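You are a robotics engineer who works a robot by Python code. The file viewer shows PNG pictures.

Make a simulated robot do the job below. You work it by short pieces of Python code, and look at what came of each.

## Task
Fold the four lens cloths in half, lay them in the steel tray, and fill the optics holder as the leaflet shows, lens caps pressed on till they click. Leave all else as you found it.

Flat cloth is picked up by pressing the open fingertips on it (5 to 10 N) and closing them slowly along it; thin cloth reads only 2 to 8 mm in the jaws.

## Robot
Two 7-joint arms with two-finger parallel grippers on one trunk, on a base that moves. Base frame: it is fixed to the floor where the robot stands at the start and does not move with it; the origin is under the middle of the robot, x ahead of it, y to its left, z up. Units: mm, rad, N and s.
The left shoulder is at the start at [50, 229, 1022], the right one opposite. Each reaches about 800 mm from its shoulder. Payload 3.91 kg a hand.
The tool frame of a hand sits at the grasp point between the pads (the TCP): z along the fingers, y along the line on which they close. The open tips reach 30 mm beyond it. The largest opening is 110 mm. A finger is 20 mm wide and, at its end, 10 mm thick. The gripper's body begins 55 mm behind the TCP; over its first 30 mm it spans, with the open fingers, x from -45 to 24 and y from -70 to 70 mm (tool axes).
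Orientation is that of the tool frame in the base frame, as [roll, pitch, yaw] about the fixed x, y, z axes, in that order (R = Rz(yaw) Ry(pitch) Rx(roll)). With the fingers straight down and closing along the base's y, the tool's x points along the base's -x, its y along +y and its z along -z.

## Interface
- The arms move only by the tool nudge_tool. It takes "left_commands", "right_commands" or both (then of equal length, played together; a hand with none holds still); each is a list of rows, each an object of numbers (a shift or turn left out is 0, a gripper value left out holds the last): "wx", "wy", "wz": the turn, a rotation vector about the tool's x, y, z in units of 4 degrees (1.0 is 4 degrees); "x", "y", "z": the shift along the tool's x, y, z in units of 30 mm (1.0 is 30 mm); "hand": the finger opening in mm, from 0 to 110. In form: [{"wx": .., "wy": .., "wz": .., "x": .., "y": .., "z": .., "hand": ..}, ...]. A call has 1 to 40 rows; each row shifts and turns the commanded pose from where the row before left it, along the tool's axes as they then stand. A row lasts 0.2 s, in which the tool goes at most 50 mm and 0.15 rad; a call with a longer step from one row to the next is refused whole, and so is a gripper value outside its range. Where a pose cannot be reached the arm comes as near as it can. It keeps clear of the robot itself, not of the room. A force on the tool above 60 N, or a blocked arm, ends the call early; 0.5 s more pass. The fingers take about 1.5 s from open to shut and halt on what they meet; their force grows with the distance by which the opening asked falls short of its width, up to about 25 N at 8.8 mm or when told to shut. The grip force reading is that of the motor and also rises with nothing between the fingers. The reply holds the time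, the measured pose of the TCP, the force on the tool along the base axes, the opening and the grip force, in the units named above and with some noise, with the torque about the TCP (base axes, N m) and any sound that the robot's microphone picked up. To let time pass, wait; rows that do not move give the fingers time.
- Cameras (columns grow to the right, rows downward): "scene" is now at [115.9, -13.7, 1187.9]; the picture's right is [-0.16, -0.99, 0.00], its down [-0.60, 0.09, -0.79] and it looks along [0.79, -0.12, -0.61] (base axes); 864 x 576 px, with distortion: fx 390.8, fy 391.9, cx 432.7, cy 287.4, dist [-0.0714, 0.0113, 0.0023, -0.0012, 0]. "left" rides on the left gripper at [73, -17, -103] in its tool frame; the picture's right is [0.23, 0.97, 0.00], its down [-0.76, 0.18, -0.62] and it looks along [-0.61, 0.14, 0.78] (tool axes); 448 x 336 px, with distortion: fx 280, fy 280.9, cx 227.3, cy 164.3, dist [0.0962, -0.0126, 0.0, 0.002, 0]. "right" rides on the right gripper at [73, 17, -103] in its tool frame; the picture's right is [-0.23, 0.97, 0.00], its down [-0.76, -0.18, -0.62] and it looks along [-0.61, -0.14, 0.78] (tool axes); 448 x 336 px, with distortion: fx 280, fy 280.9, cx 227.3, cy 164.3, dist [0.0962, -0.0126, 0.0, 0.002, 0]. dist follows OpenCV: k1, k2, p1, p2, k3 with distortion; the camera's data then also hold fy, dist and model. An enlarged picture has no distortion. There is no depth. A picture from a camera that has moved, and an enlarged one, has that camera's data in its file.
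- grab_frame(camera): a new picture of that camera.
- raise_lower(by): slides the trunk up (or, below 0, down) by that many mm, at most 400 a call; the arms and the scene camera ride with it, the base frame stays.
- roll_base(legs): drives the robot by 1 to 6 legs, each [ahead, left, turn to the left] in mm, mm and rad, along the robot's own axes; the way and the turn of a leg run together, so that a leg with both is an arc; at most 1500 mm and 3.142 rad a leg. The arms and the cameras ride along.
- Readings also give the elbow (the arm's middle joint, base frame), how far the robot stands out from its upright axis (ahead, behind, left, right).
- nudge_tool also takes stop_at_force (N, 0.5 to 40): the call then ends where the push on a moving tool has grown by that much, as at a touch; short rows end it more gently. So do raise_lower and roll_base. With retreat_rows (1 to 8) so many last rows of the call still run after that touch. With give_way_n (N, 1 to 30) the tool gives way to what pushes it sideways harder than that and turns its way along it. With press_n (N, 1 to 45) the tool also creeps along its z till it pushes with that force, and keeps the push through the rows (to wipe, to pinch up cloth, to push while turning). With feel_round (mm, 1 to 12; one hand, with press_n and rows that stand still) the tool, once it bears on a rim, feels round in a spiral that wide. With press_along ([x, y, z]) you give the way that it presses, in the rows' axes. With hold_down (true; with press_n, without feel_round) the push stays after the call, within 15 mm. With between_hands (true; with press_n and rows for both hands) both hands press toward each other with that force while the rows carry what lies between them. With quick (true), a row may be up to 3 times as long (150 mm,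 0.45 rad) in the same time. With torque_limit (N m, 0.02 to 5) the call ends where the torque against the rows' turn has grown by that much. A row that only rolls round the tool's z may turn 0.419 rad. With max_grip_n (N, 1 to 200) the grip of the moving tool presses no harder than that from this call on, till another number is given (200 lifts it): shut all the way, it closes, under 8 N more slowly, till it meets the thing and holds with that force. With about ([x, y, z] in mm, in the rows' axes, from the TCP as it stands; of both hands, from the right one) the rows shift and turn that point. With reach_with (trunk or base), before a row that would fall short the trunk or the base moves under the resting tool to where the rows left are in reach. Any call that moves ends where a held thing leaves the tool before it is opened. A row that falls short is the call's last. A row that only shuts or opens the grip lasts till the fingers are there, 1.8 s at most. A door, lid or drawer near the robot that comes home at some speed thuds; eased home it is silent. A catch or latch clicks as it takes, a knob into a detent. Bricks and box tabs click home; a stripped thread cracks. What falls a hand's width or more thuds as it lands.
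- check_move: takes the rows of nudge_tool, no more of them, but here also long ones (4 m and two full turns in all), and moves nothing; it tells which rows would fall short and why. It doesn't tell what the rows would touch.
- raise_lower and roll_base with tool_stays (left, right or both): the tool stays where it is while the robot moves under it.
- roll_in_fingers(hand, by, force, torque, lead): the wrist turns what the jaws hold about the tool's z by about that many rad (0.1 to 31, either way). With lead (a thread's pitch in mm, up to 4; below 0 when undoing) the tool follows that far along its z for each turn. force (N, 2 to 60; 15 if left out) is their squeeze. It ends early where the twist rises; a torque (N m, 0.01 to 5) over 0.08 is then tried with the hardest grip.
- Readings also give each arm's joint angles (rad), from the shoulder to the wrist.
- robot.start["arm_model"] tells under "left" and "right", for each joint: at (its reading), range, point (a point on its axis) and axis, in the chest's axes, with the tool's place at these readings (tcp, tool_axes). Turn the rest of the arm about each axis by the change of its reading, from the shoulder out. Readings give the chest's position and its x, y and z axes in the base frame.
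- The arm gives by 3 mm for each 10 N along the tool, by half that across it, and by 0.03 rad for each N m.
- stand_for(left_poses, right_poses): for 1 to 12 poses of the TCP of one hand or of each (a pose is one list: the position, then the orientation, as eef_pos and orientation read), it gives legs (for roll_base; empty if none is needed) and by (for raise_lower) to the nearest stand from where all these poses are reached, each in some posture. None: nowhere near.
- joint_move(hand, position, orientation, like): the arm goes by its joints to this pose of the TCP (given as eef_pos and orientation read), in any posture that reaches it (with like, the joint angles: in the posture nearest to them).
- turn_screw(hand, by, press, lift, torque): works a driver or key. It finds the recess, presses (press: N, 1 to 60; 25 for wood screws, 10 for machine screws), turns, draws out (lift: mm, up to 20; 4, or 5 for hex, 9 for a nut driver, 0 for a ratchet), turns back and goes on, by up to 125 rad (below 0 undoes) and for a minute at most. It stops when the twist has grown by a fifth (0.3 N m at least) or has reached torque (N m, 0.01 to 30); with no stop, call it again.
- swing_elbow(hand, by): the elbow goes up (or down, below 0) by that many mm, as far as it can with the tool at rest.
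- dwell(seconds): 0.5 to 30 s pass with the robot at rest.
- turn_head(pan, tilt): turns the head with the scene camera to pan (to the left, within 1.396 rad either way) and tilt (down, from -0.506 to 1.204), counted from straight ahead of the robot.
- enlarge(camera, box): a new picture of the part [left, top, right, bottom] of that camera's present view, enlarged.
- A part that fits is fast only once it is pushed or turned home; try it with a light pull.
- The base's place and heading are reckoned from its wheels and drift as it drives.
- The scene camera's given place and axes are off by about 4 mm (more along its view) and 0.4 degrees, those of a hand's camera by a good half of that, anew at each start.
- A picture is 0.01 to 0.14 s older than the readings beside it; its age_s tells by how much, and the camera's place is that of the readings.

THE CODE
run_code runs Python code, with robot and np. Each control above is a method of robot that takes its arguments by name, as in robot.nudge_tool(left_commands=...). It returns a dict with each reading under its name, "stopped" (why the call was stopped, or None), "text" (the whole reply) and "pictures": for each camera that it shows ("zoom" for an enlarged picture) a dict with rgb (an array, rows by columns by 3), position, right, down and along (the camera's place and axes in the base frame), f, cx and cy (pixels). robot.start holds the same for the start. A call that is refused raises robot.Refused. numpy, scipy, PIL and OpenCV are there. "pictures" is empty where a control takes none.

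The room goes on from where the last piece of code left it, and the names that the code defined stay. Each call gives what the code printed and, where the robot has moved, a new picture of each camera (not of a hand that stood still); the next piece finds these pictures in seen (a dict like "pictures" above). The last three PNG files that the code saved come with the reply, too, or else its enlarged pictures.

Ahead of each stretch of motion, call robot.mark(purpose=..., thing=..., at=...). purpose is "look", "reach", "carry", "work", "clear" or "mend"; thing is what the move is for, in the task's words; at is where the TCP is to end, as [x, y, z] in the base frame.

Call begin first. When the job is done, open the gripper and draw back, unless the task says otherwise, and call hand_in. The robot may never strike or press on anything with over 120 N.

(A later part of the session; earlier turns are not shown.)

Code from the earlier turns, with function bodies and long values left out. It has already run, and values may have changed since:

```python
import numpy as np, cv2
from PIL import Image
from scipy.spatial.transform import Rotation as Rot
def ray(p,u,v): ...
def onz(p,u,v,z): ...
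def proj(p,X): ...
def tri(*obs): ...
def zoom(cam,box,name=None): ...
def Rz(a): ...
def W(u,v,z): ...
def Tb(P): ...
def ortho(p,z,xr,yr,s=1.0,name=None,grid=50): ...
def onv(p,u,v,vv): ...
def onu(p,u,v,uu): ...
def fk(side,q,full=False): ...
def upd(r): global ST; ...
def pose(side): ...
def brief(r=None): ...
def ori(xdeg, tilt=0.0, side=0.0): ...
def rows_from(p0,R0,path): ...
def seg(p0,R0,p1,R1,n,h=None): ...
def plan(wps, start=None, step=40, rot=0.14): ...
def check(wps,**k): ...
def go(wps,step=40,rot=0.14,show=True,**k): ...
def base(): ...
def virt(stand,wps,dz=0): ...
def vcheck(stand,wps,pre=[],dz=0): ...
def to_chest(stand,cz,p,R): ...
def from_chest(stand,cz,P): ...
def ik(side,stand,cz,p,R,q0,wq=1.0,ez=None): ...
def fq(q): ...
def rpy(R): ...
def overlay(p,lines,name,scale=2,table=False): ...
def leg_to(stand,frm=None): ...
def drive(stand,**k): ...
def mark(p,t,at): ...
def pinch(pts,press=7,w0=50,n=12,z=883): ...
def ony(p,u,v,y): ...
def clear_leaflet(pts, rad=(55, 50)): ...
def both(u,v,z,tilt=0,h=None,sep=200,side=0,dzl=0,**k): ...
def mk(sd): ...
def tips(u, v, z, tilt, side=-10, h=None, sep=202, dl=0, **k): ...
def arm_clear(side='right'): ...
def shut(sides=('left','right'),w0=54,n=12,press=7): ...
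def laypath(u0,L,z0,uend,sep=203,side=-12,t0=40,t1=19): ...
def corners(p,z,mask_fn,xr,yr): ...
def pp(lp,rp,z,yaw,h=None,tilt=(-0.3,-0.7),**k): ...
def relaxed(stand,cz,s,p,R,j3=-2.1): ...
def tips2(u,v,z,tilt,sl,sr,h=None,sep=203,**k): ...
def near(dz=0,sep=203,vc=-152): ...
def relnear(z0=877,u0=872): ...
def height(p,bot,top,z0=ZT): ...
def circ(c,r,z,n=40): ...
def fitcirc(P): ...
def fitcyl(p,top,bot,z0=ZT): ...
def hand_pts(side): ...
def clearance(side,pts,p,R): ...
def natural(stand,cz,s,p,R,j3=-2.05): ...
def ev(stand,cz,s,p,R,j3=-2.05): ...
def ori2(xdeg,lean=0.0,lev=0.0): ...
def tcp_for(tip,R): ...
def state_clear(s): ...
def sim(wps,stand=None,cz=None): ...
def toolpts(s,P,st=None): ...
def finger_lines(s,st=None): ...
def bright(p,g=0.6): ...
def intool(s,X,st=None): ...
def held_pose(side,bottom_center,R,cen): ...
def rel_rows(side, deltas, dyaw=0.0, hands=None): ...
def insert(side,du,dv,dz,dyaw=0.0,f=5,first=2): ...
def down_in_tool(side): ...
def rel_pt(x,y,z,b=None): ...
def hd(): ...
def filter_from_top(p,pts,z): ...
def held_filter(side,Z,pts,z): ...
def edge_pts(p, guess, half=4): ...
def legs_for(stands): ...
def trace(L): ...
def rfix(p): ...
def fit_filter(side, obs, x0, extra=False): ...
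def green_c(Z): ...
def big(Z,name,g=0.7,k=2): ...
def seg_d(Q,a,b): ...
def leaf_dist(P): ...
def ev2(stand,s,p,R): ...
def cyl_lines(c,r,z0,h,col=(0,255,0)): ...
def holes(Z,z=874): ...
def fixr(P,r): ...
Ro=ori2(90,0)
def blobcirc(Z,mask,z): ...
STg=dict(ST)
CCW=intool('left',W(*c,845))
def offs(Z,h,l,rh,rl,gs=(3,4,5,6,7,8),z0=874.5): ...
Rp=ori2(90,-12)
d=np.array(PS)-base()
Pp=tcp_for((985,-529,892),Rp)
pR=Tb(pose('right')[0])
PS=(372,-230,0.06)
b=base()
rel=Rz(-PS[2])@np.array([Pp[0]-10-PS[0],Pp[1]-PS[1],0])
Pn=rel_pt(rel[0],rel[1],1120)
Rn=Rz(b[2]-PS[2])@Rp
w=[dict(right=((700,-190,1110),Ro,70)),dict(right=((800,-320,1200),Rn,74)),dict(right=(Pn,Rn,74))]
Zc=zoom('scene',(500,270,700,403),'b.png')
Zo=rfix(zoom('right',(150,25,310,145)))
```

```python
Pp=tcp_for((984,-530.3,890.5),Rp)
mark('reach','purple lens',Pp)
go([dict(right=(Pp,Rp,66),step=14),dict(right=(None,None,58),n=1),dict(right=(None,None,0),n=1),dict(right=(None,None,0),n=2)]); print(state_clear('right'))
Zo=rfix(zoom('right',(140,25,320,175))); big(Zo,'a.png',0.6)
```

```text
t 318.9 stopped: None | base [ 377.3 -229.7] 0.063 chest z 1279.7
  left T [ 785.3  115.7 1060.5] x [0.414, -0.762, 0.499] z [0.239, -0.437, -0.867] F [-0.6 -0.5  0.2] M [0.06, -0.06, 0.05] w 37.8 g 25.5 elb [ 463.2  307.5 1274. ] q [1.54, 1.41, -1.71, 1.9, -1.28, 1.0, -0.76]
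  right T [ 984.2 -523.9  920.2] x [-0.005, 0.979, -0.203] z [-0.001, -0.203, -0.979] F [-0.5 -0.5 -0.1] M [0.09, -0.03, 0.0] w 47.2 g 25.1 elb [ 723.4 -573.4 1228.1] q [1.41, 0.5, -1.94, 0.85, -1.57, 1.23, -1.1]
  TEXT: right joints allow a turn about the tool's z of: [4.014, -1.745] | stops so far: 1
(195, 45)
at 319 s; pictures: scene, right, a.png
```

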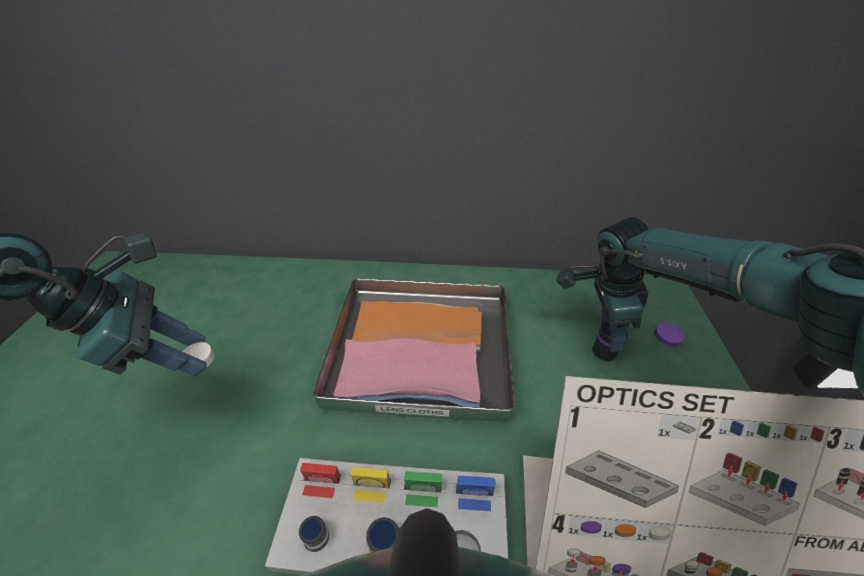

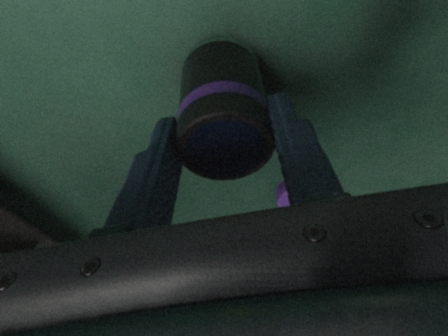

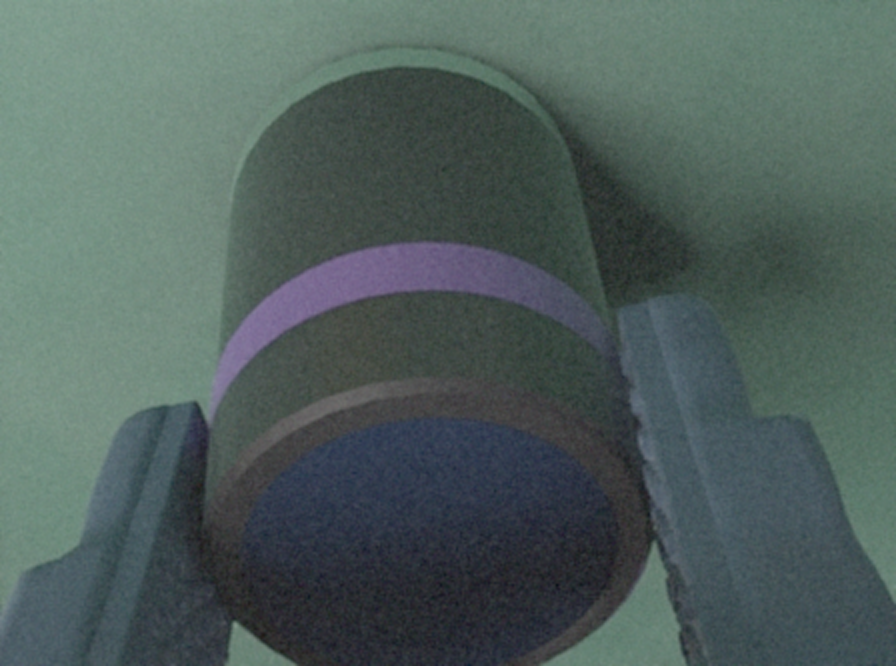

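```python
pb=np.array([(400,47),(320,65),(265,115),(236,180),(480,60),(540,105),(572,160)])/2
c2=fixr(np.array([Tb(onz(Zo,u,v,848)) for u,v in pb]),24); print(c2)
CP=intool('right',W(*c2[0],848)); print(CP); Rpg=pose('right')[1]
HOLD=(280,-200,0)
w=[dict(right=(Pp+[0,0,60],Rp,None),step=30),dict(right=((950,-480,1130),Rp,None)),dict(right=((830,-300,1215),Rz(0.063)@Rp,None))]
sim(w)
mark('carry','purple lens to the right hole',(830,-300,1215))
go(w,show=False); print(state_clear('right'))
rel=Rz(-base()[2])@np.array([830-base()[0],-300-base()[1],0])
mark('carry','purple lens to the right hole',rel_pt(rel[0],rel[1],1215,np.array(HOLD)))
drive(HOLD); print(state_clear('right'))
Zh=zoom('scene',(285,390,525,550)); H=holes(Zh); print(H)
overlay(Zh,[(circ(H[2,1:],24.6,874),(0,255,0))],'b.png',1,True)
Zo2=rfix(zoom('right',(140,25,320,175))); big(Zo2,'a.png',0.6)
```

```text
(array([ 983.6, -527.6]), np.float64(0.2534508550297403))
[11.  -0.4 71.5]
right ['e0 j4 1.00 j7 -1.1 cl(190, 80)', 'e0 j4 1.30 j7 -0.9 cl(158, 161)', 'e0 j4 1.62 j7 -0.4 cl(156, 194)']
(155, 193)
t 323.8 stopped: None | base [ 281.8 -198.7] -0.004 chest z 1278.9
  left T [ 710.9  117.4 1060.1] x [0.362, -0.787, 0.499] z [0.208, -0.453, -0.867] F [ 0.1 -0.3  0. ] M [0.01, 0.02, 0.0] w 37.8 g 25.1 elb [ 401.7  329.  1274. ] q [1.53, 1.41, -1.71, 1.9, -1.28, 1.01, -0.76]
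  right T [ 727.7 -299.8 1214.3] x [0.004, 0.978, -0.209] z [-0.002, -0.209, -0.978] F [ 0.2 -0.3 -2.3] M [0.07, 0.03, -0.01] w 47.2 g 24.8 elb [ 596.3 -530.2 1401. ] q [2.01, 0.38, -1.76, 1.61, -1.25, 1.74, -0.39]
  TEXT: stops so far: 1
(156, 175)
[[   7.9  635.   -66. ]
 [   7.8  634.  -156. ]
 [  12.   632.  -253.5]]
at 324 s; pictures: scene, right, left, b.png, a.png
```

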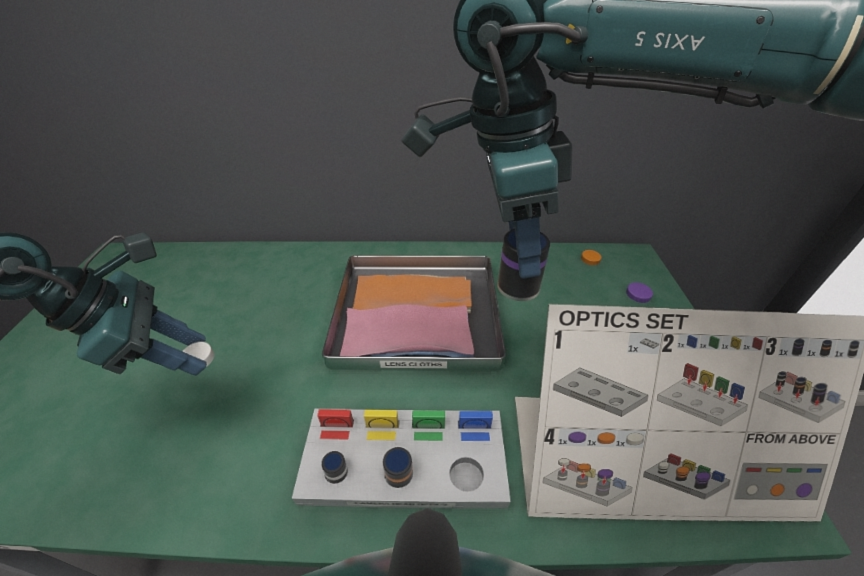

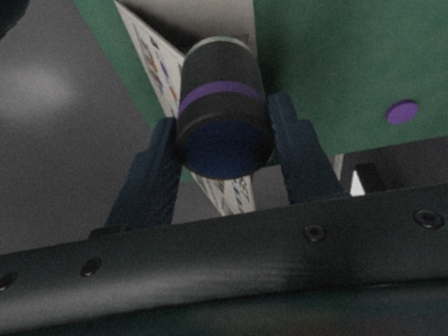

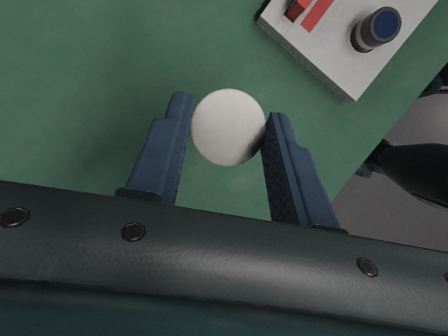

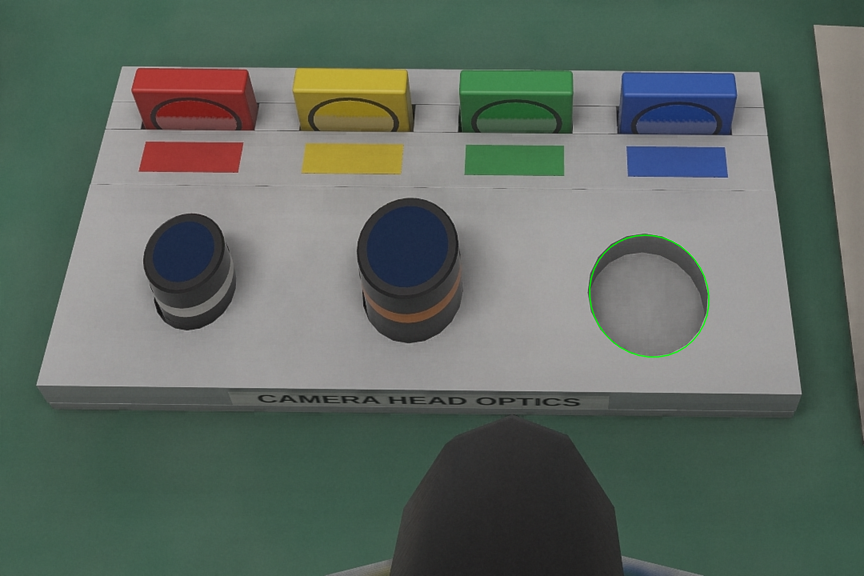

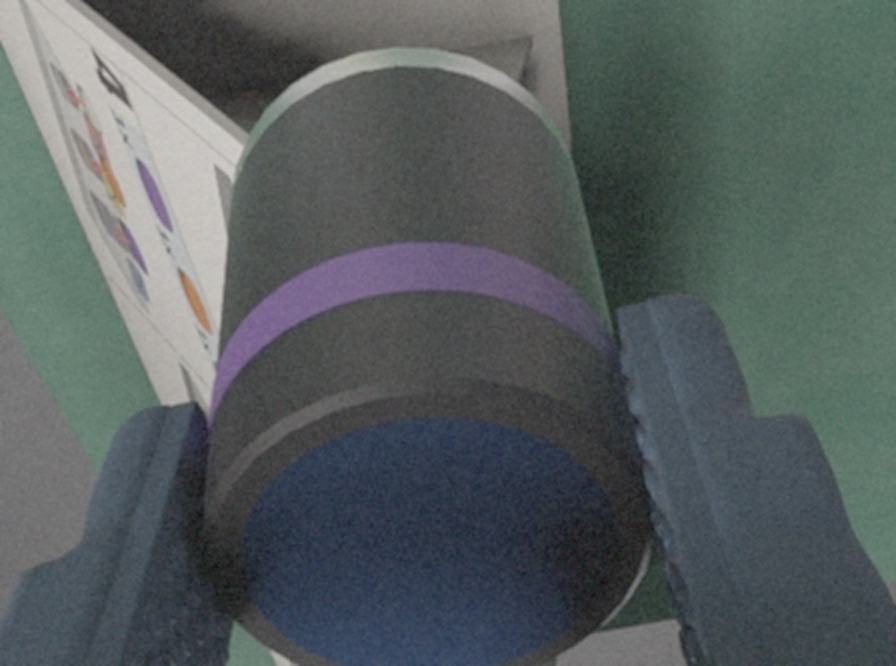

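```python
Ph=held_pose('right',(628.7,-255,880.5),Rpg,CP); print(Ph)
w=[dict(right=((660,-225,1150),Rpg,None)),dict(right=(Ph+[2,6,70],Rpg,None)),dict(right=(Ph,Rpg,None),step=22)]
sim(w)
mark('carry','purple lens to the right hole',Ph)
go(w); print(state_clear('right'))
Zr=rfix(zoom('right',(150,20,300,132))); big(Zr,'a.png')
uv=proj(robot.grab_frame(camera='scene')['pictures']['scene'],[W(632,-253,880)])[0]
Zs=zoom('scene',(uv[0]-60,uv[1]-45,uv[0]+60,uv[1]+35),'b.png')
```

```text
[ 629.2 -251.3  952.7]
right ['e0 j4 1.79 j7 -0.1 cl(117, 169)', 'e0 j4 1.93 j7 0.1 cl(54, 108)', 'e0 j4 1.87 j7 0.1 cl(43, 80)']
t 326.4 stopped: None | base [ 281.6 -198.7] -0.004 chest z 1278.3
  left T [ 710.4  117.5 1060.3] x [0.362, -0.787, 0.499] z [0.21, -0.452, -0.867] F [-0.1 -0.3  0.1] M [0.04, -0.0, 0.02] w 37.8 g 24.7 elb [ 401.9  329.  1273. ] q [1.54, 1.41, -1.71, 1.91, -1.28, 1.01, -0.76]
  right T [ 628.4 -251.6  952.3] x [-0.002, 0.979, -0.203] z [0.002, -0.203, -0.979] F [-0.2 -0.3 -2.5] M [0.07, -0.03, -0.01] w 47.2 g 24.9 elb [ 634.7 -478.4 1279.9] q [1.61, 0.2, -2.07, 1.86, -1.67, 1.29, 0.09]
  TEXT: right joints allow a turn about the tool's z of: [2.967, -2.967] | stops so far: 1
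(43, 81)
at 326 s; pictures: scene, right, a.png, b.png
```

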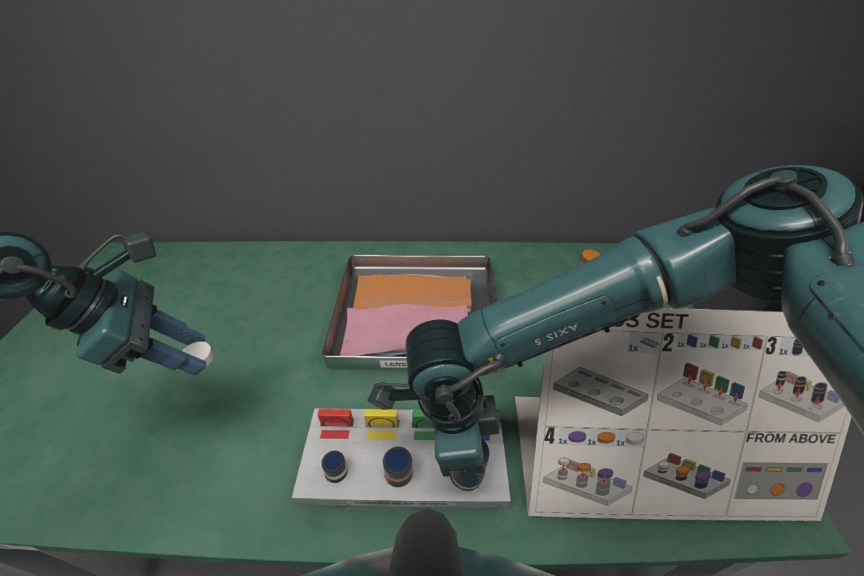

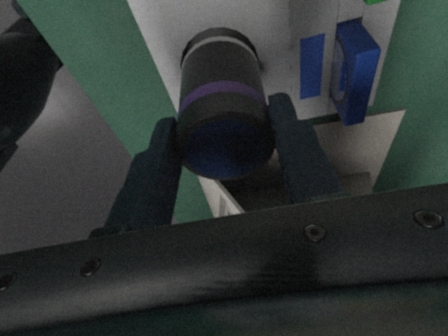

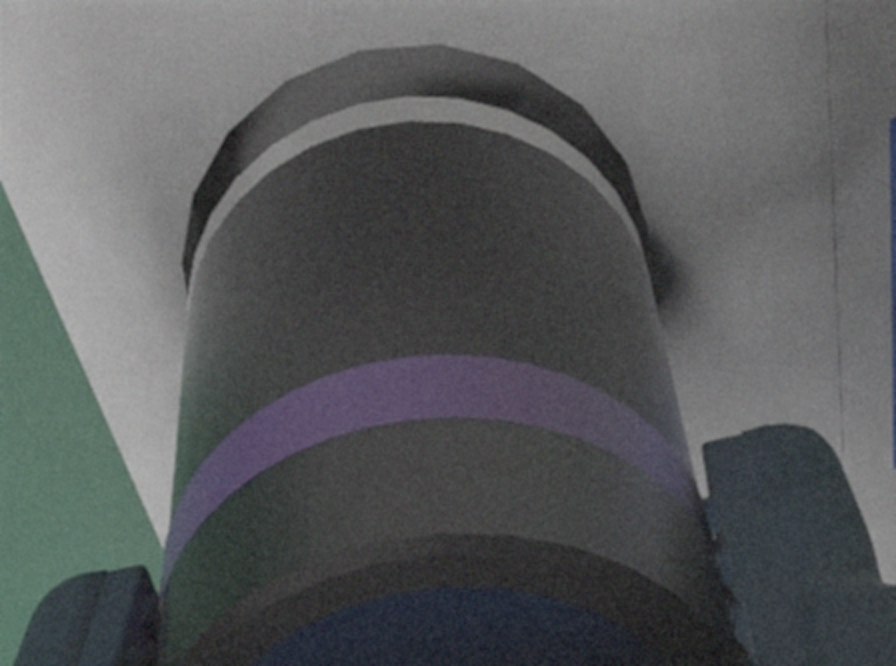

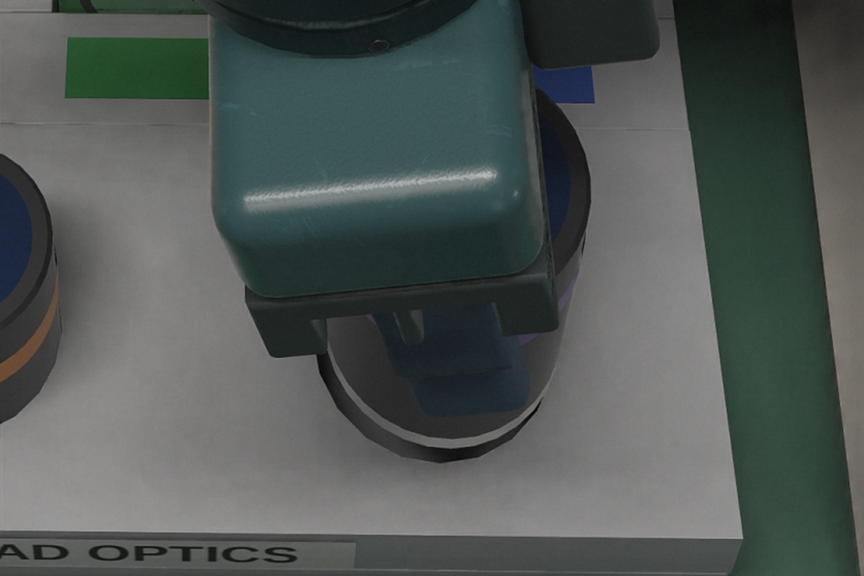

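```python
offs(Zr,np.array([(182,262),(192,197),(228,133),(285,82),(358,52),(438,44),(515,63),(582,104),(627,160),(648,228)])/2,np.array([(190,285),(205,230),(245,168),(300,125),(360,101),(425,95),(490,105),(550,133),(600,175),(638,235)])/2,24.8,24)
offs(Zs,np.array([(317,358),(320,376),(337,408),(367,438),(402,457),(442,463),(480,457),(514,438),(537,412)]),np.array([(328,360),(345,395),(375,424),(410,443),(447,449),(485,442),(515,425),(540,400)]),24.8,24)
```

```text
hole [ 627.9 -253.5] 0.29 25.1
  gap 3 r 24.6 off [0.6 2.6] 0.55
  gap 4 r 24.4 off [0.5 2.2] 0.45
  gap 5 r 24.3 off [0.4 1.8] 0.34
  gap 6 r 24.1 off [0.3 1.3] 0.24
  gap 7 r 24.0 off [0.2 0.9] 0.15
  gap 8 r 23.8 off [0.1 0.5] 0.18
hole [ 632.  -253.2] 0.25 24.7
  gap 3 r 24.2 off [-0.8  1. ] 0.22
  gap 4 r 24.2 off [-0.4  0.9] 0.2
  gap 5 r 24.1 off [-0.   0.8] 0.18
  gap 6 r 24.1 off [0.3 0.7] 0.16
  gap 7 r 24.0 off [0.7 0.6] 0.15
  gap 8 r 24.0 off [1.1 0.6] 0.15
at 326 s; pictures: none, as the robot has not moved
```

```python
p0=Tb(pose('right')[0])
mark('carry','purple lens into the right hole',p0+[0.3,1.0,-24])
r=insert('right',0.3,1.0,28,first=1.5); print(Tb(pose('right')[0])-p0, state_clear('right'))
Zw=zoom('scene',(290,425,380,485))
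overlay(Zw,[(circ((635,-66),16,904.5),(0,255,0)),(circ((635,-66),16.6,874.5),(0,255,0))],'b.png',1,True)
b=base()
for x in(-90,-65,-45): print(x,ev2(b,'left',(634,-63,905),ori2(x,30)))
```

```text
t 329.2 stopped: stopped in row 11 (right hand): the force on the tool changed by as much as was asked; the commanded pose now lies on the row's line, as far along as the tool got | base [ 281.6 -198.7] -0.004 chest z 1278.2
  left T [ 709.9  117.5 1060.3] x [0.362, -0.787, 0.499] z [0.21, -0.452, -0.867] F [-0.5 -0.4  0.4] M [0.06, -0.03, 0.03] w 37.8 g 25.1 elb [ 401.9  329.  1273. ] q [1.54, 1.41, -1.71, 1.91, -1.28, 1.01, -0.76]
  right T [ 628.4 -250.4  929.9] x [-0.004, 0.979, -0.203] z [0.002, -0.203, -0.979] F [-0.1 -0.4 -2.2] M [0.1, -0.03, 0.0] w 47.2 g 24.5 elb [ 635.8 -472.3 1265.1] q [1.56, 0.18, -2.1, 1.82, -1.71, 1.26, 0.09]
  TEXT: right joints allow a turn about the tool's z of: [2.967, -2.967] | stops so far: 1 | stopped in row 11 (right hand): the force on the tool changed by as much as was asked; the commanded pose now lies on the row's line, as far along as the tool got
[ -0.1   1.2 -22.4] (37, 71)
-90 e0 j4 2.04 j2 1.02 j7 -0.6 cl(239, 306) | e0 j4 2.04 j2 0.94 j7 -0.6 cl(239, 306)
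-65 e0 j4 2.19 j2 1.07 j7 0.2 cl(245, 305) | e0 j4 2.19 j2 0.99 j7 0.4 cl(245, 305)
-45 e0 j4 2.29 j2 1.04 j7 0.8 cl(247, 295) | e0 j4 2.29 j2 0.94 j7 1.1 cl(247, 295)
at 329 s; pictures: scene, right, b.png
```

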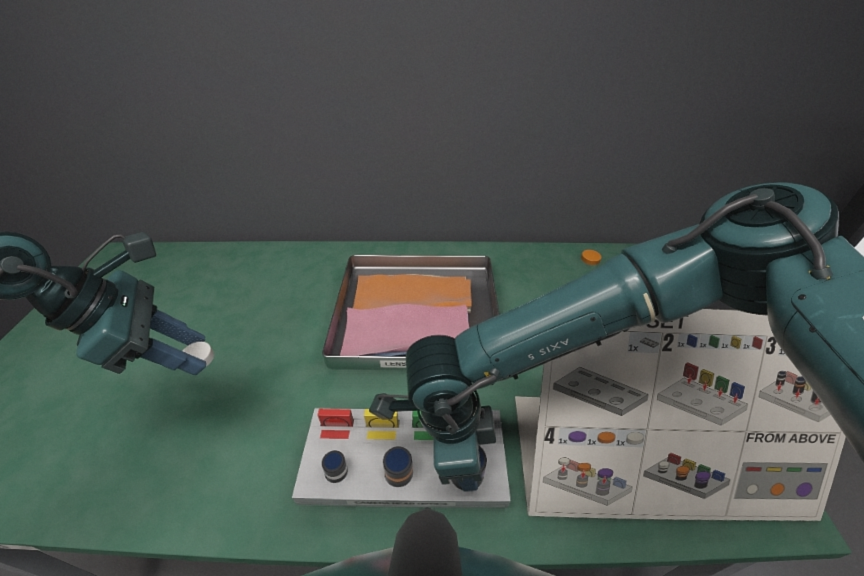

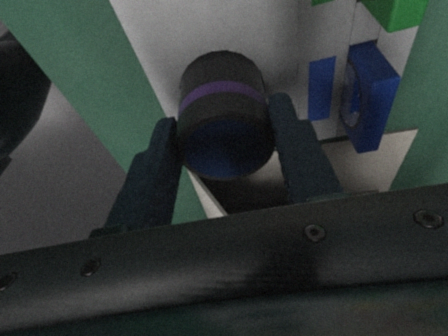

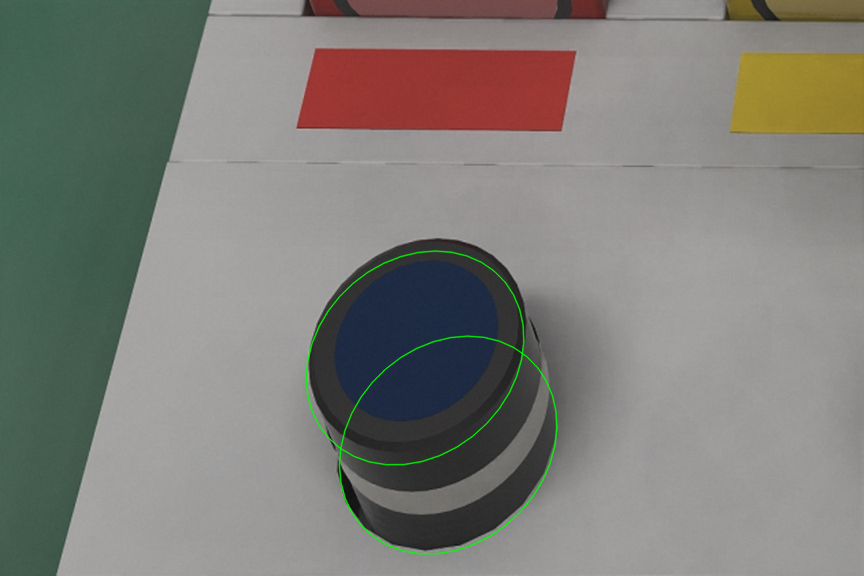

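```python
pR=Tb(pose('right')[0]); Rc3=Rz(np.radians(-90+38))@Rot.from_euler('xyz',STg['left_orientation']).as_matrix()
print(Tb(Rc3[:,0]*100),Tb(Rc3[:,1]*100),Tb(Rc3[:,2]*100))
P1=held_pose('left',(634,-63+48,930),Rc3,CCW); print(P1)
w=[dict(right=((645,-232,1100),Rpg,64),left=((690,70,1020),Rc3,None)),dict(right=((660,-330,1230),ori2(110,-5),70),left=(P1,Rc3,None))]
sim(w)
mark('clear','purple lens',pR+[0,4,45])
go([dict(right=(None,None,64),n=1),dict(right=(pR+[0,4,45],Rpg,64),step=23)],show=False)
mark('carry','white cap to the white lens',P1)
go(w); print(state_clear('right'))
pl=robot.grab_frame(camera='left')['pictures']['left']; uv=proj(pl,[W(634,-63,905)])[0]; print(uv)
Zl=zoom('left',(uv[0]-70,max(0,uv[1]-45),uv[0]+70,max(0,uv[1]-45)+105)); big(Zl,'a.png')
Zs=zoom('scene',(255,410,375,490),'b.png')
```

```text
[  0.2 -86.6  50. ] [-100.    -0.     0.3] [ -0.3 -50.  -86.6]
[634.8  -5.5 960.8]
left ['e0 j4 1.87 j7 -1.1 cl(357, 422)', 'e0 j4 2.08 j7 -0.8 cl(284, 350)']
right ['e0 j4 1.88 j7 -0.0 cl(81, 140)', 'e0 j4 1.97 j7 -0.6 cl(167, 199)']
t 333.5 stopped: None | base [ 281.6 -198.7] -0.004 chest z 1279.0
  left T [634.5  -5.6 961.3] x [-0.001, -0.866, 0.5] z [0.001, -0.5, -0.866] F [-0.1 -0.8 -0.3] M [0.07, -0.0, 0.0] w 37.8 g 25.0 elb [ 460.2  307.  1240.1] q [1.31, 1.19, -1.81, 2.07, -1.5, 0.8, -0.83]
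  right T [ 662.2 -329.6 1229.2] x [-0.345, 0.934, -0.091] z [0.026, -0.087, -0.996] F [-0.1 -0.5 -0.5] M [0.09, -0.03, -0.01] w 70.2 g 0.0 elb [ 564.2 -598.4 1391.2] q [2.02, 0.63, -1.62, 1.95, -1.21, 1.71, -0.61]
  TEXT: left joints allow a turn about the tool's z of: [2.094, -3.84] | right joints allow a turn about the tool's z of: [4.014, -2.443] | stops so far: 1
(166, 197)
[235.7  48. ]
at 334 s; pictures: scene, right, left, a.png, b.png
```

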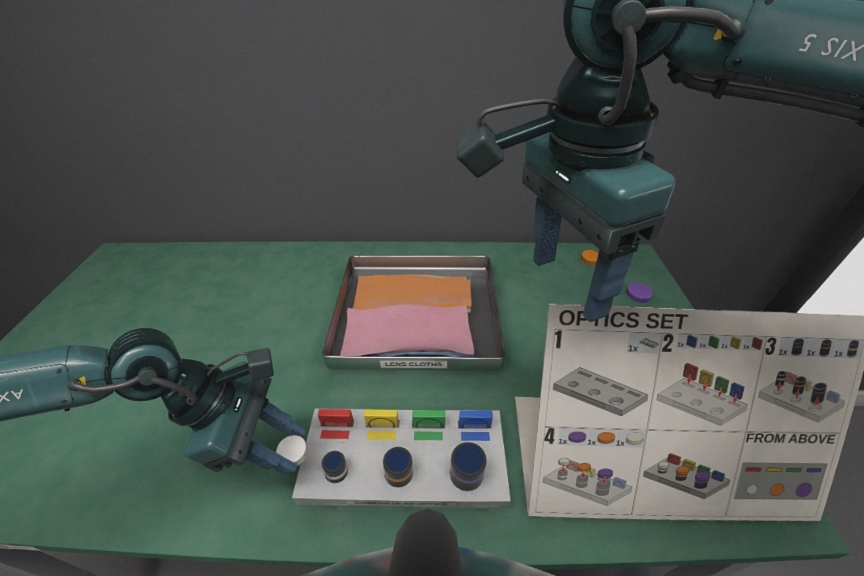

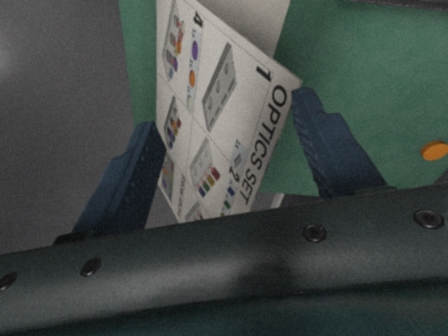

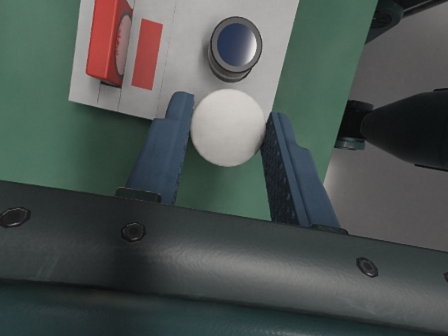

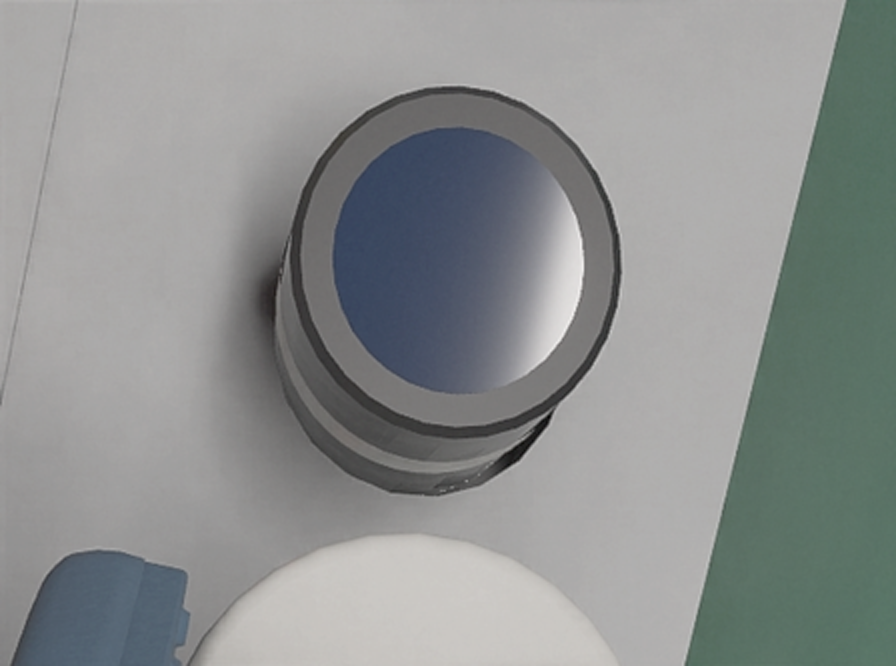

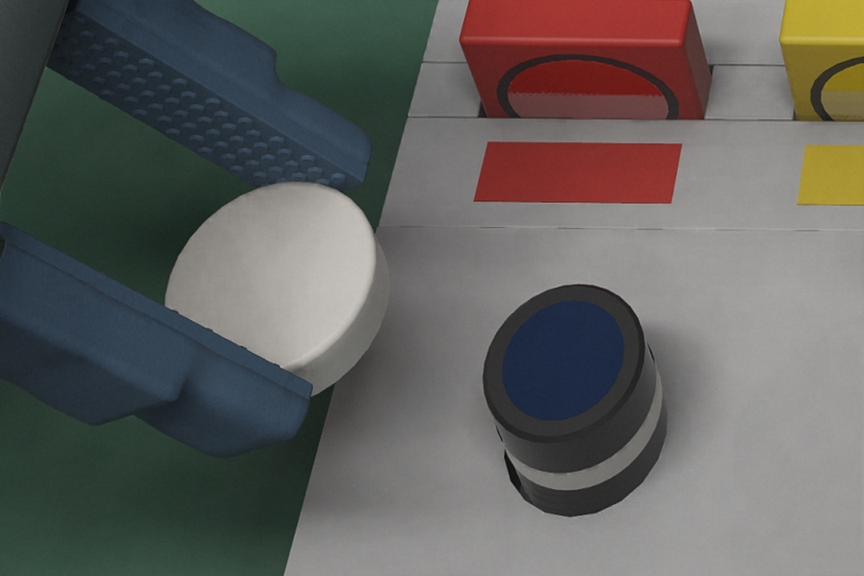

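```python
Zl2=zoom('left',(160,75,300,180))
def cfit(Z,pts,z): return fitcirc(np.array([Tb(onz(Z,u,v,z)) for u,v in pts]))
def glass_pts(Z):
    im=cv2.GaussianBlur(Z['rgb'],(0,0),1).astype(int); m=((im[...,2]-im[...,0])>18)&(im[...,1]<im[...,2]*0.68)
    cs,_=cv2.findContours(m.astype(np.uint8),cv2.RETR_EXTERNAL,cv2.CHAIN_APPROX_NONE); return max(cs,key=cv2.contourArea)[::4,0,:]
gL=np.array([(458,127),(400,141),(355,185),(333,260),(352,325),(400,375),(468,393),(530,375),(570,325),(584,262),(565,195),(520,145)])/2
gS=glass_pts(Zs)
for z in(902,905,908,911): print('lens',z,cfit(Zl,gL,z),cfit(Zs,gS,z))
cL=np.array([(440,84),(560,117),(650,205),(679,330),(650,450),(560,545),(440,579),(320,550),(230,470),(200,330),(235,195),(320,113)])/2
cS=np.array([(166,298),(175,263),(200,226),(235,198),(270,185),(305,182),(340,192),(365,215),(376,250),(372,285),(355,318),(328,348),(298,366)])
for z in(939,942,945): print('cap',z,cfit(Zl2,cL,z),cfit(Zs,cS,z))
big(Zl2,'a.png')
Image.fromarray(cv2.resize(bright(Zs,0.7)['rgb'][140:460,120:440],None,fx=3,fy=3,interpolation=cv2.INTER_CUBIC)).save('b.png')
```

```text
lens 902 (array([633.3, -65.5]), np.float64(12.368655443989773)) (array([638.5, -65.1]), np.float64(11.748998460134144))
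lens 905 (array([633.6, -64.7]), np.float64(12.16786558289119)) (array([637.1, -65.9]), np.float64(11.683337142370181))
lens 908 (array([633.9, -63.9]), np.float64(11.96707572178895)) (array([635.8, -66.6]), np.float64(11.617675824601259))
lens 911 (array([634.2, -63.1]), np.float64(11.766285860663679)) (array([634.4, -67.4]), np.float64(11.552014506810645))
cap 939 (array([632.6, -14.9]), np.float64(20.201077519147503)) (array([637.7, -15.4]), np.float64(19.696614969591145))
cap 942 (array([633., -15.]), np.float64(19.791042116186688)) (array([636.3, -16.5]), np.float64(19.57838798899008))
cap 945 (array([633.4, -15. ]), np.float64(19.38100671323762)) (array([634.8, -17.6]), np.float64(19.46016100839139))
at 334 s; pictures: a.png, b.png
```

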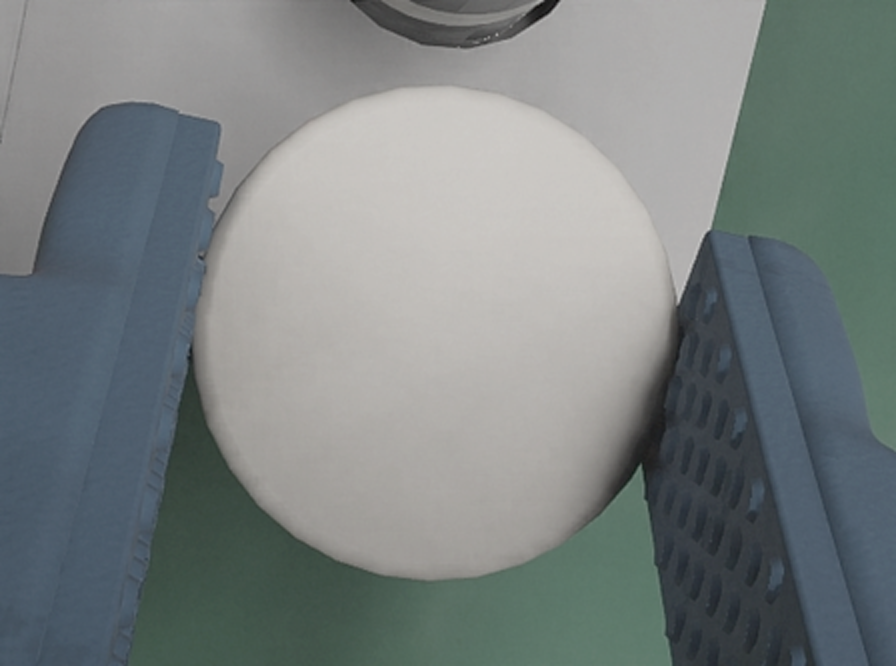

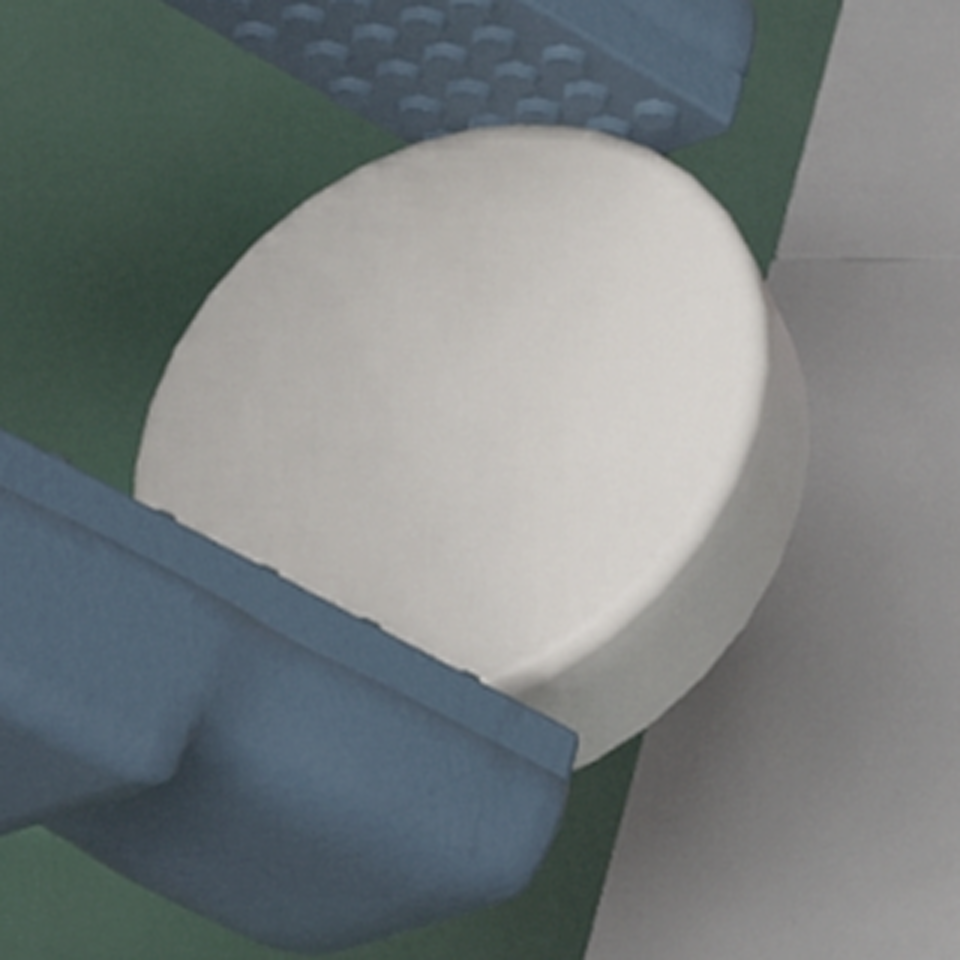

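```python
pL0=Tb(pose('left')[0]); tgt=pL0+[0.65,-49.3,-21.5]
mark('carry','white cap to the white lens',tgt)
go([dict(left=(tgt+[0,4,9],Rc3,None),step=25),dict(left=(tgt,Rc3,None),step=6)])
print(Tb(pose('left')[0])-tgt)
Zs2=zoom('scene',(300,430,378,482),'b.png'); Zl3=zoom('left',(160,75,300,180)); big(Zl3,'a.png')
d=Tb(pose('left')[0])-pL0
cc=np.array([635.5,-17,943.5])+d
overlay(bright(Zs2,0.7),[(circ(cc,19.5,cc[2]),(0,255,0)),(circ(cc,19.5,cc[2]-12),(0,255,0)),(circ((636.2,-66.4),15,907),(255,0,0))],'b.png',1,True)
```

```text
t 334.6 stopped: None | base [ 281.6 -198.7] -0.004 chest z 1277.9
  left T [635.5 -54.7 939.9] x [0.005, -0.865, 0.501] z [-0.006, -0.501, -0.865] F [ 0.1 -1.1 -0.5] M [0.09, 0.0, 0.0] w 37.8 g 25.4 elb [ 503.4  280.6 1225.9] q [1.31, 1.02, -1.87, 2.05, -1.62, 0.73, -0.64]
  right T [ 662.3 -329.5 1229.2] x [-0.345, 0.934, -0.091] z [0.026, -0.087, -0.996] F [-0.1 -0.4 -0.5] M [0.07, -0.02, 0.0] w 70.2 g 0.0 elb [ 563.3 -597.5 1393.9] q [2.04, 0.62, -1.64, 1.94, -1.2, 1.7, -0.62]
  TEXT: left joints allow a turn about the tool's z of: [2.269, -3.665] | stops so far: 1
[0.4 0.2 0.1]
at 335 s; pictures: scene, left, a.png, b.png
```

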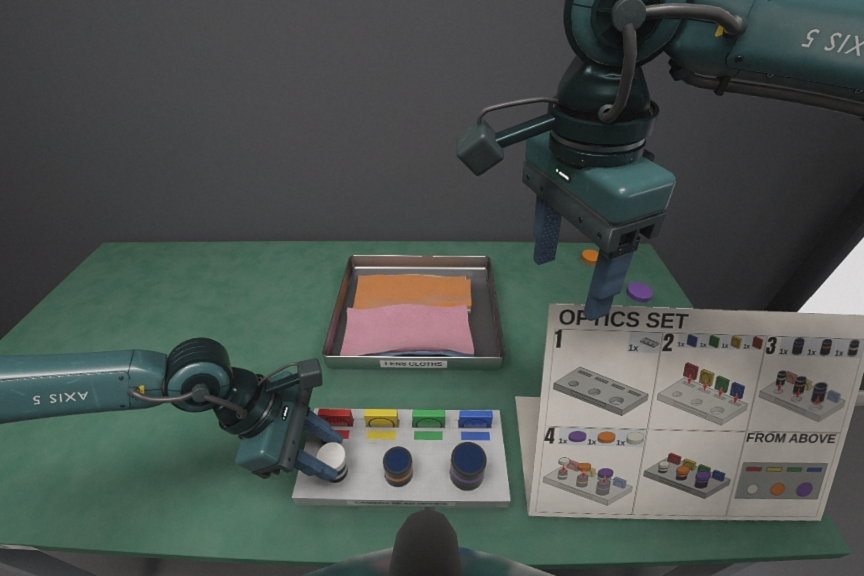

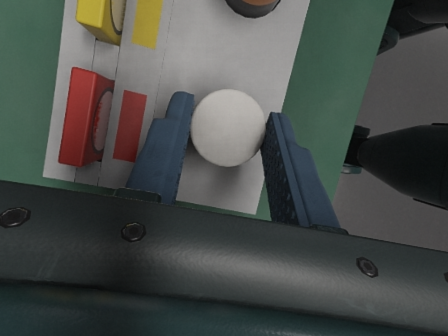

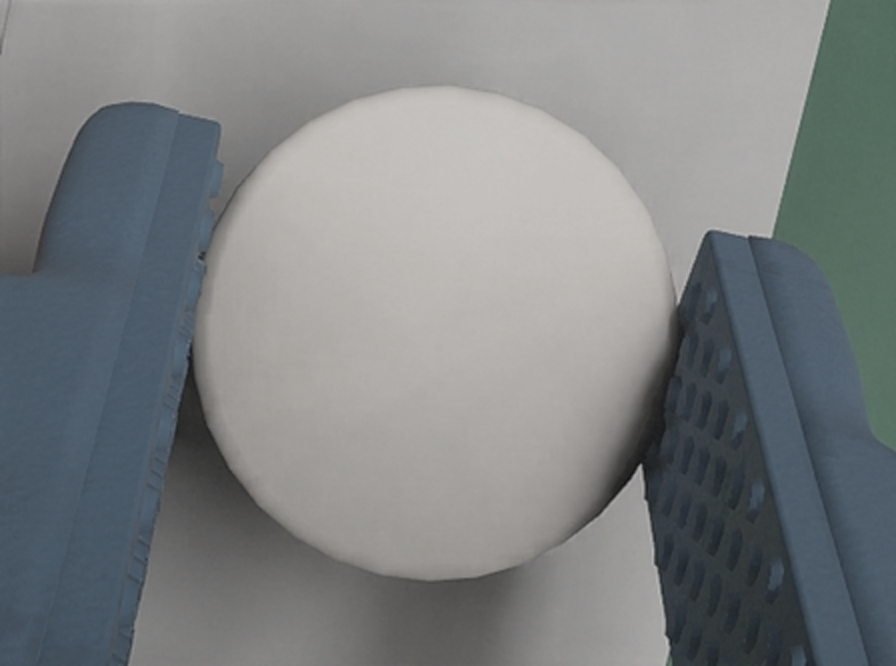

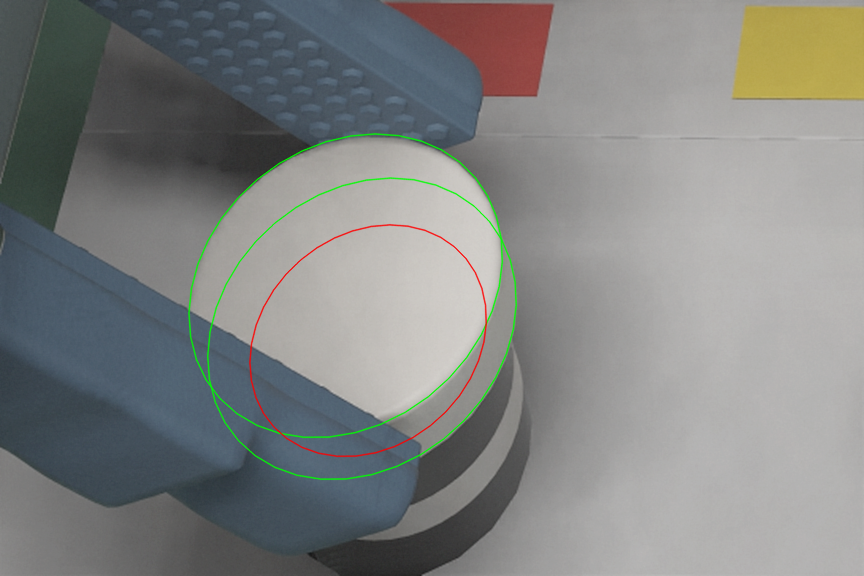

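```python
p0=Tb(pose('left')[0])
mark('work','press the white cap on the white lens',p0+[0,0,-12])
ds=[(-0.3,-0.2,-z) for z in (1.5,3,4.5,6,7.5,9,10.5,12,13.5,15)]
r=upd(robot.nudge_tool(**rel_rows('left',ds),stop_at_force=6)); brief(); print(Tb(pose('left')[0])-p0)
Zs2=zoom('scene',(300,430,378,482),'b.png')
```

```text
t 337.1 stopped: stopped in row 10 (left hand): the force on the tool changed by as much as was asked; the commanded pose now lies on the row's line, as far along as the tool got | base [ 281.6 -198.7] -0.004 chest z 1277.9
  left T [635.2 -54.7 929.6] x [0.005, -0.865, 0.501] z [-0.006, -0.501, -0.865] F [ 0.  -0.8  0.7] M [0.08, 0.0, -0.01] w 37.8 g 25.0 elb [ 504.5  278.8 1221. ] q [1.28, 1.01, -1.88, 2.03, -1.64, 0.71, -0.65]
  right T [ 661.8 -329.5 1229.4] x [-0.345, 0.934, -0.091] z [0.026, -0.087, -0.996] F [-0.  -0.5 -0.3] M [0.08, -0.01, 0.0] w 70.2 g 0.1 elb [ 563.3 -597.5 1393.9] q [2.04, 0.62, -1.64, 1.94, -1.19, 1.7, -0.62]
  TEXT: left joints allow a turn about the tool's z of: [2.269, -3.665] | stops so far: 1 | stopped in row 10 (left hand): the force on the tool changed by as much as was asked; the commanded pose now lies on the row's line, as far along as the tool got
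[ -0.3   0.1 -10.3]
at 337 s; pictures: scene, left, b.png
```

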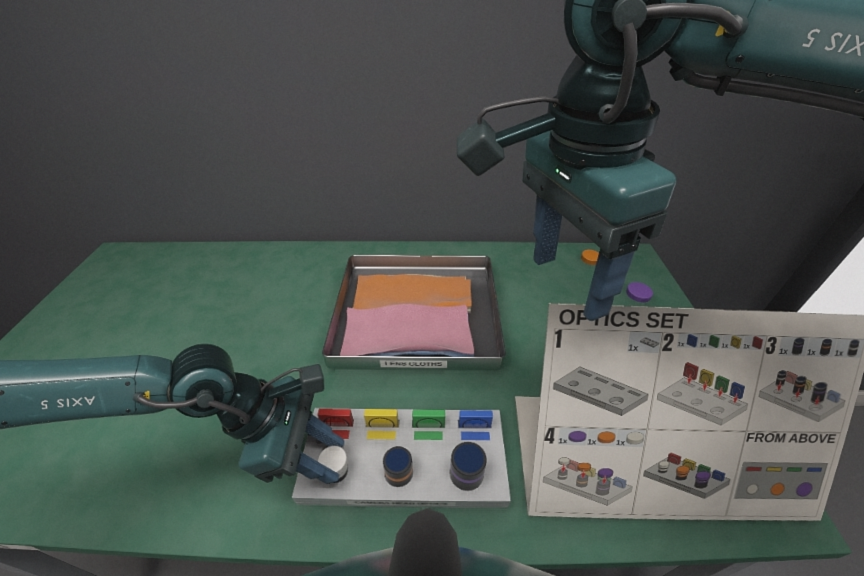

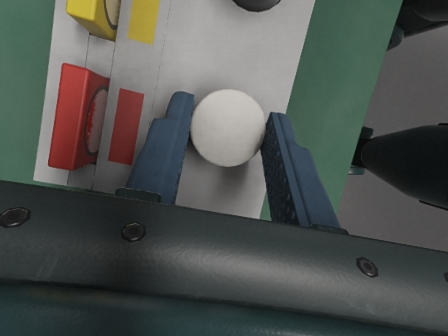

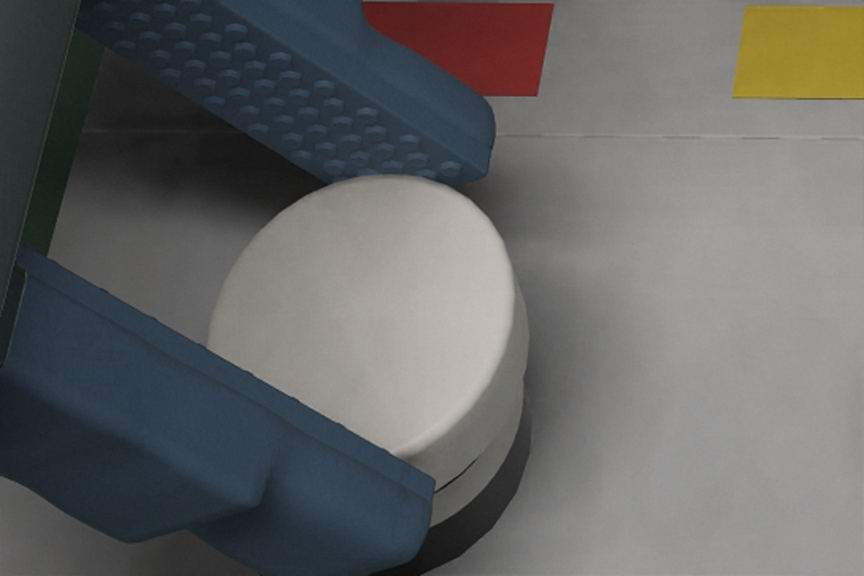

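```python
p1=Tb(pose('left')[0])
mark('work','press the white cap on the white lens',p1+[0,0,-3])
r=upd(robot.nudge_tool(left_commands=[{}]*6,press_n=20,press_along=down_in_tool('left'))); brief(); print(Tb(pose('left')[0])-p1)
print(r['text'])
Zs2=zoom('scene',(300,430,378,482),'b.png')
```

```text
t 338.5 stopped: None | base [ 281.6 -198.7] -0.004 chest z 1278.0
  left T [635.3 -54.9 927.4] x [-0.001, -0.86, 0.511] z [0.001, -0.511, -0.86] F [-1.4  1.5 20.4] M [-0.08, 0.02, -0.03] w 37.8 g 24.6 elb [ 502.6  278.5 1219. ] q [1.27, 1.01, -1.87, 2.02, -1.63, 0.69, -0.67]
  right T [ 660.6 -329.8 1229.5] x [-0.345, 0.934, -0.091] z [0.028, -0.086, -0.996] F [-0.1 -0.5 -0.4] M [0.08, -0.02, 0.0] w 70.2 g 0.1 elb [ 563.3 -597.5 1393.9] q [2.04, 0.62, -1.64, 1.95, -1.2, 1.7, -0.62]
  TEXT: left joints allow a turn about the tool's z of: [2.269, -3.665] | heard: snap | stops so far: 1
[ 0.1 -0.2 -2.2]
time: 338.5
left_eef_pos: [621.8, -141.5, 927.4]
left_orientation: [-3.14, -0.536, -1.709]
left_contact_force: [-1.2, 1.7, 20.4]
left_mean force: [-1.38, 1.49, 15.85]
left_moment: [-0.08, 0.03, -0.03]
left_width: 37.8
left_grasp_force: 24.6
left_joint angles: [1.272, 1.014, -1.874, 2.019, -1.632, 0.691, -0.665]
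left_elbow: [536.0, 206.9, 1219.0]
right_eef_pos: [609.1, -417.3, 1229.5]
right_orientation: [-3.138, 0.091, 1.787]
right_contact_force: [-0.2, -0.5, -0.4]
right_mean force: [-0.23, -0.49, -0.39]
right_moment: [0.08, -0.03, 0.0]
right_width: 70.2
right_grasp_force: 0.1
right_joint angles: [2.035, 0.625, -1.641, 1.946, -1.196, 1.7, -0.616]
right_elbow: [476.0, -669.1, 1393.9]
left joints allow a turn about the tool's z of: [2.269, -3.665]
trunk travel left (down, up): [-498.0, 5.0]
robot x, y, heading: [251.7, -235.4, -0.142]
stands out: [440.0, 300.0, 550.0, 450.0]
chest position: [247.9, -237.9, 1278.0]
chest axes: [[0.9897, -0.1434, 0.0014], [0.1434, 0.9897, 0.0003], [-0.0014, -0.0001, 1.0]]
head pan, tilt: [-0.002, 0.723]
heard: snap
stops so far: 1
at 339 s; pictures: scene, b.png
```

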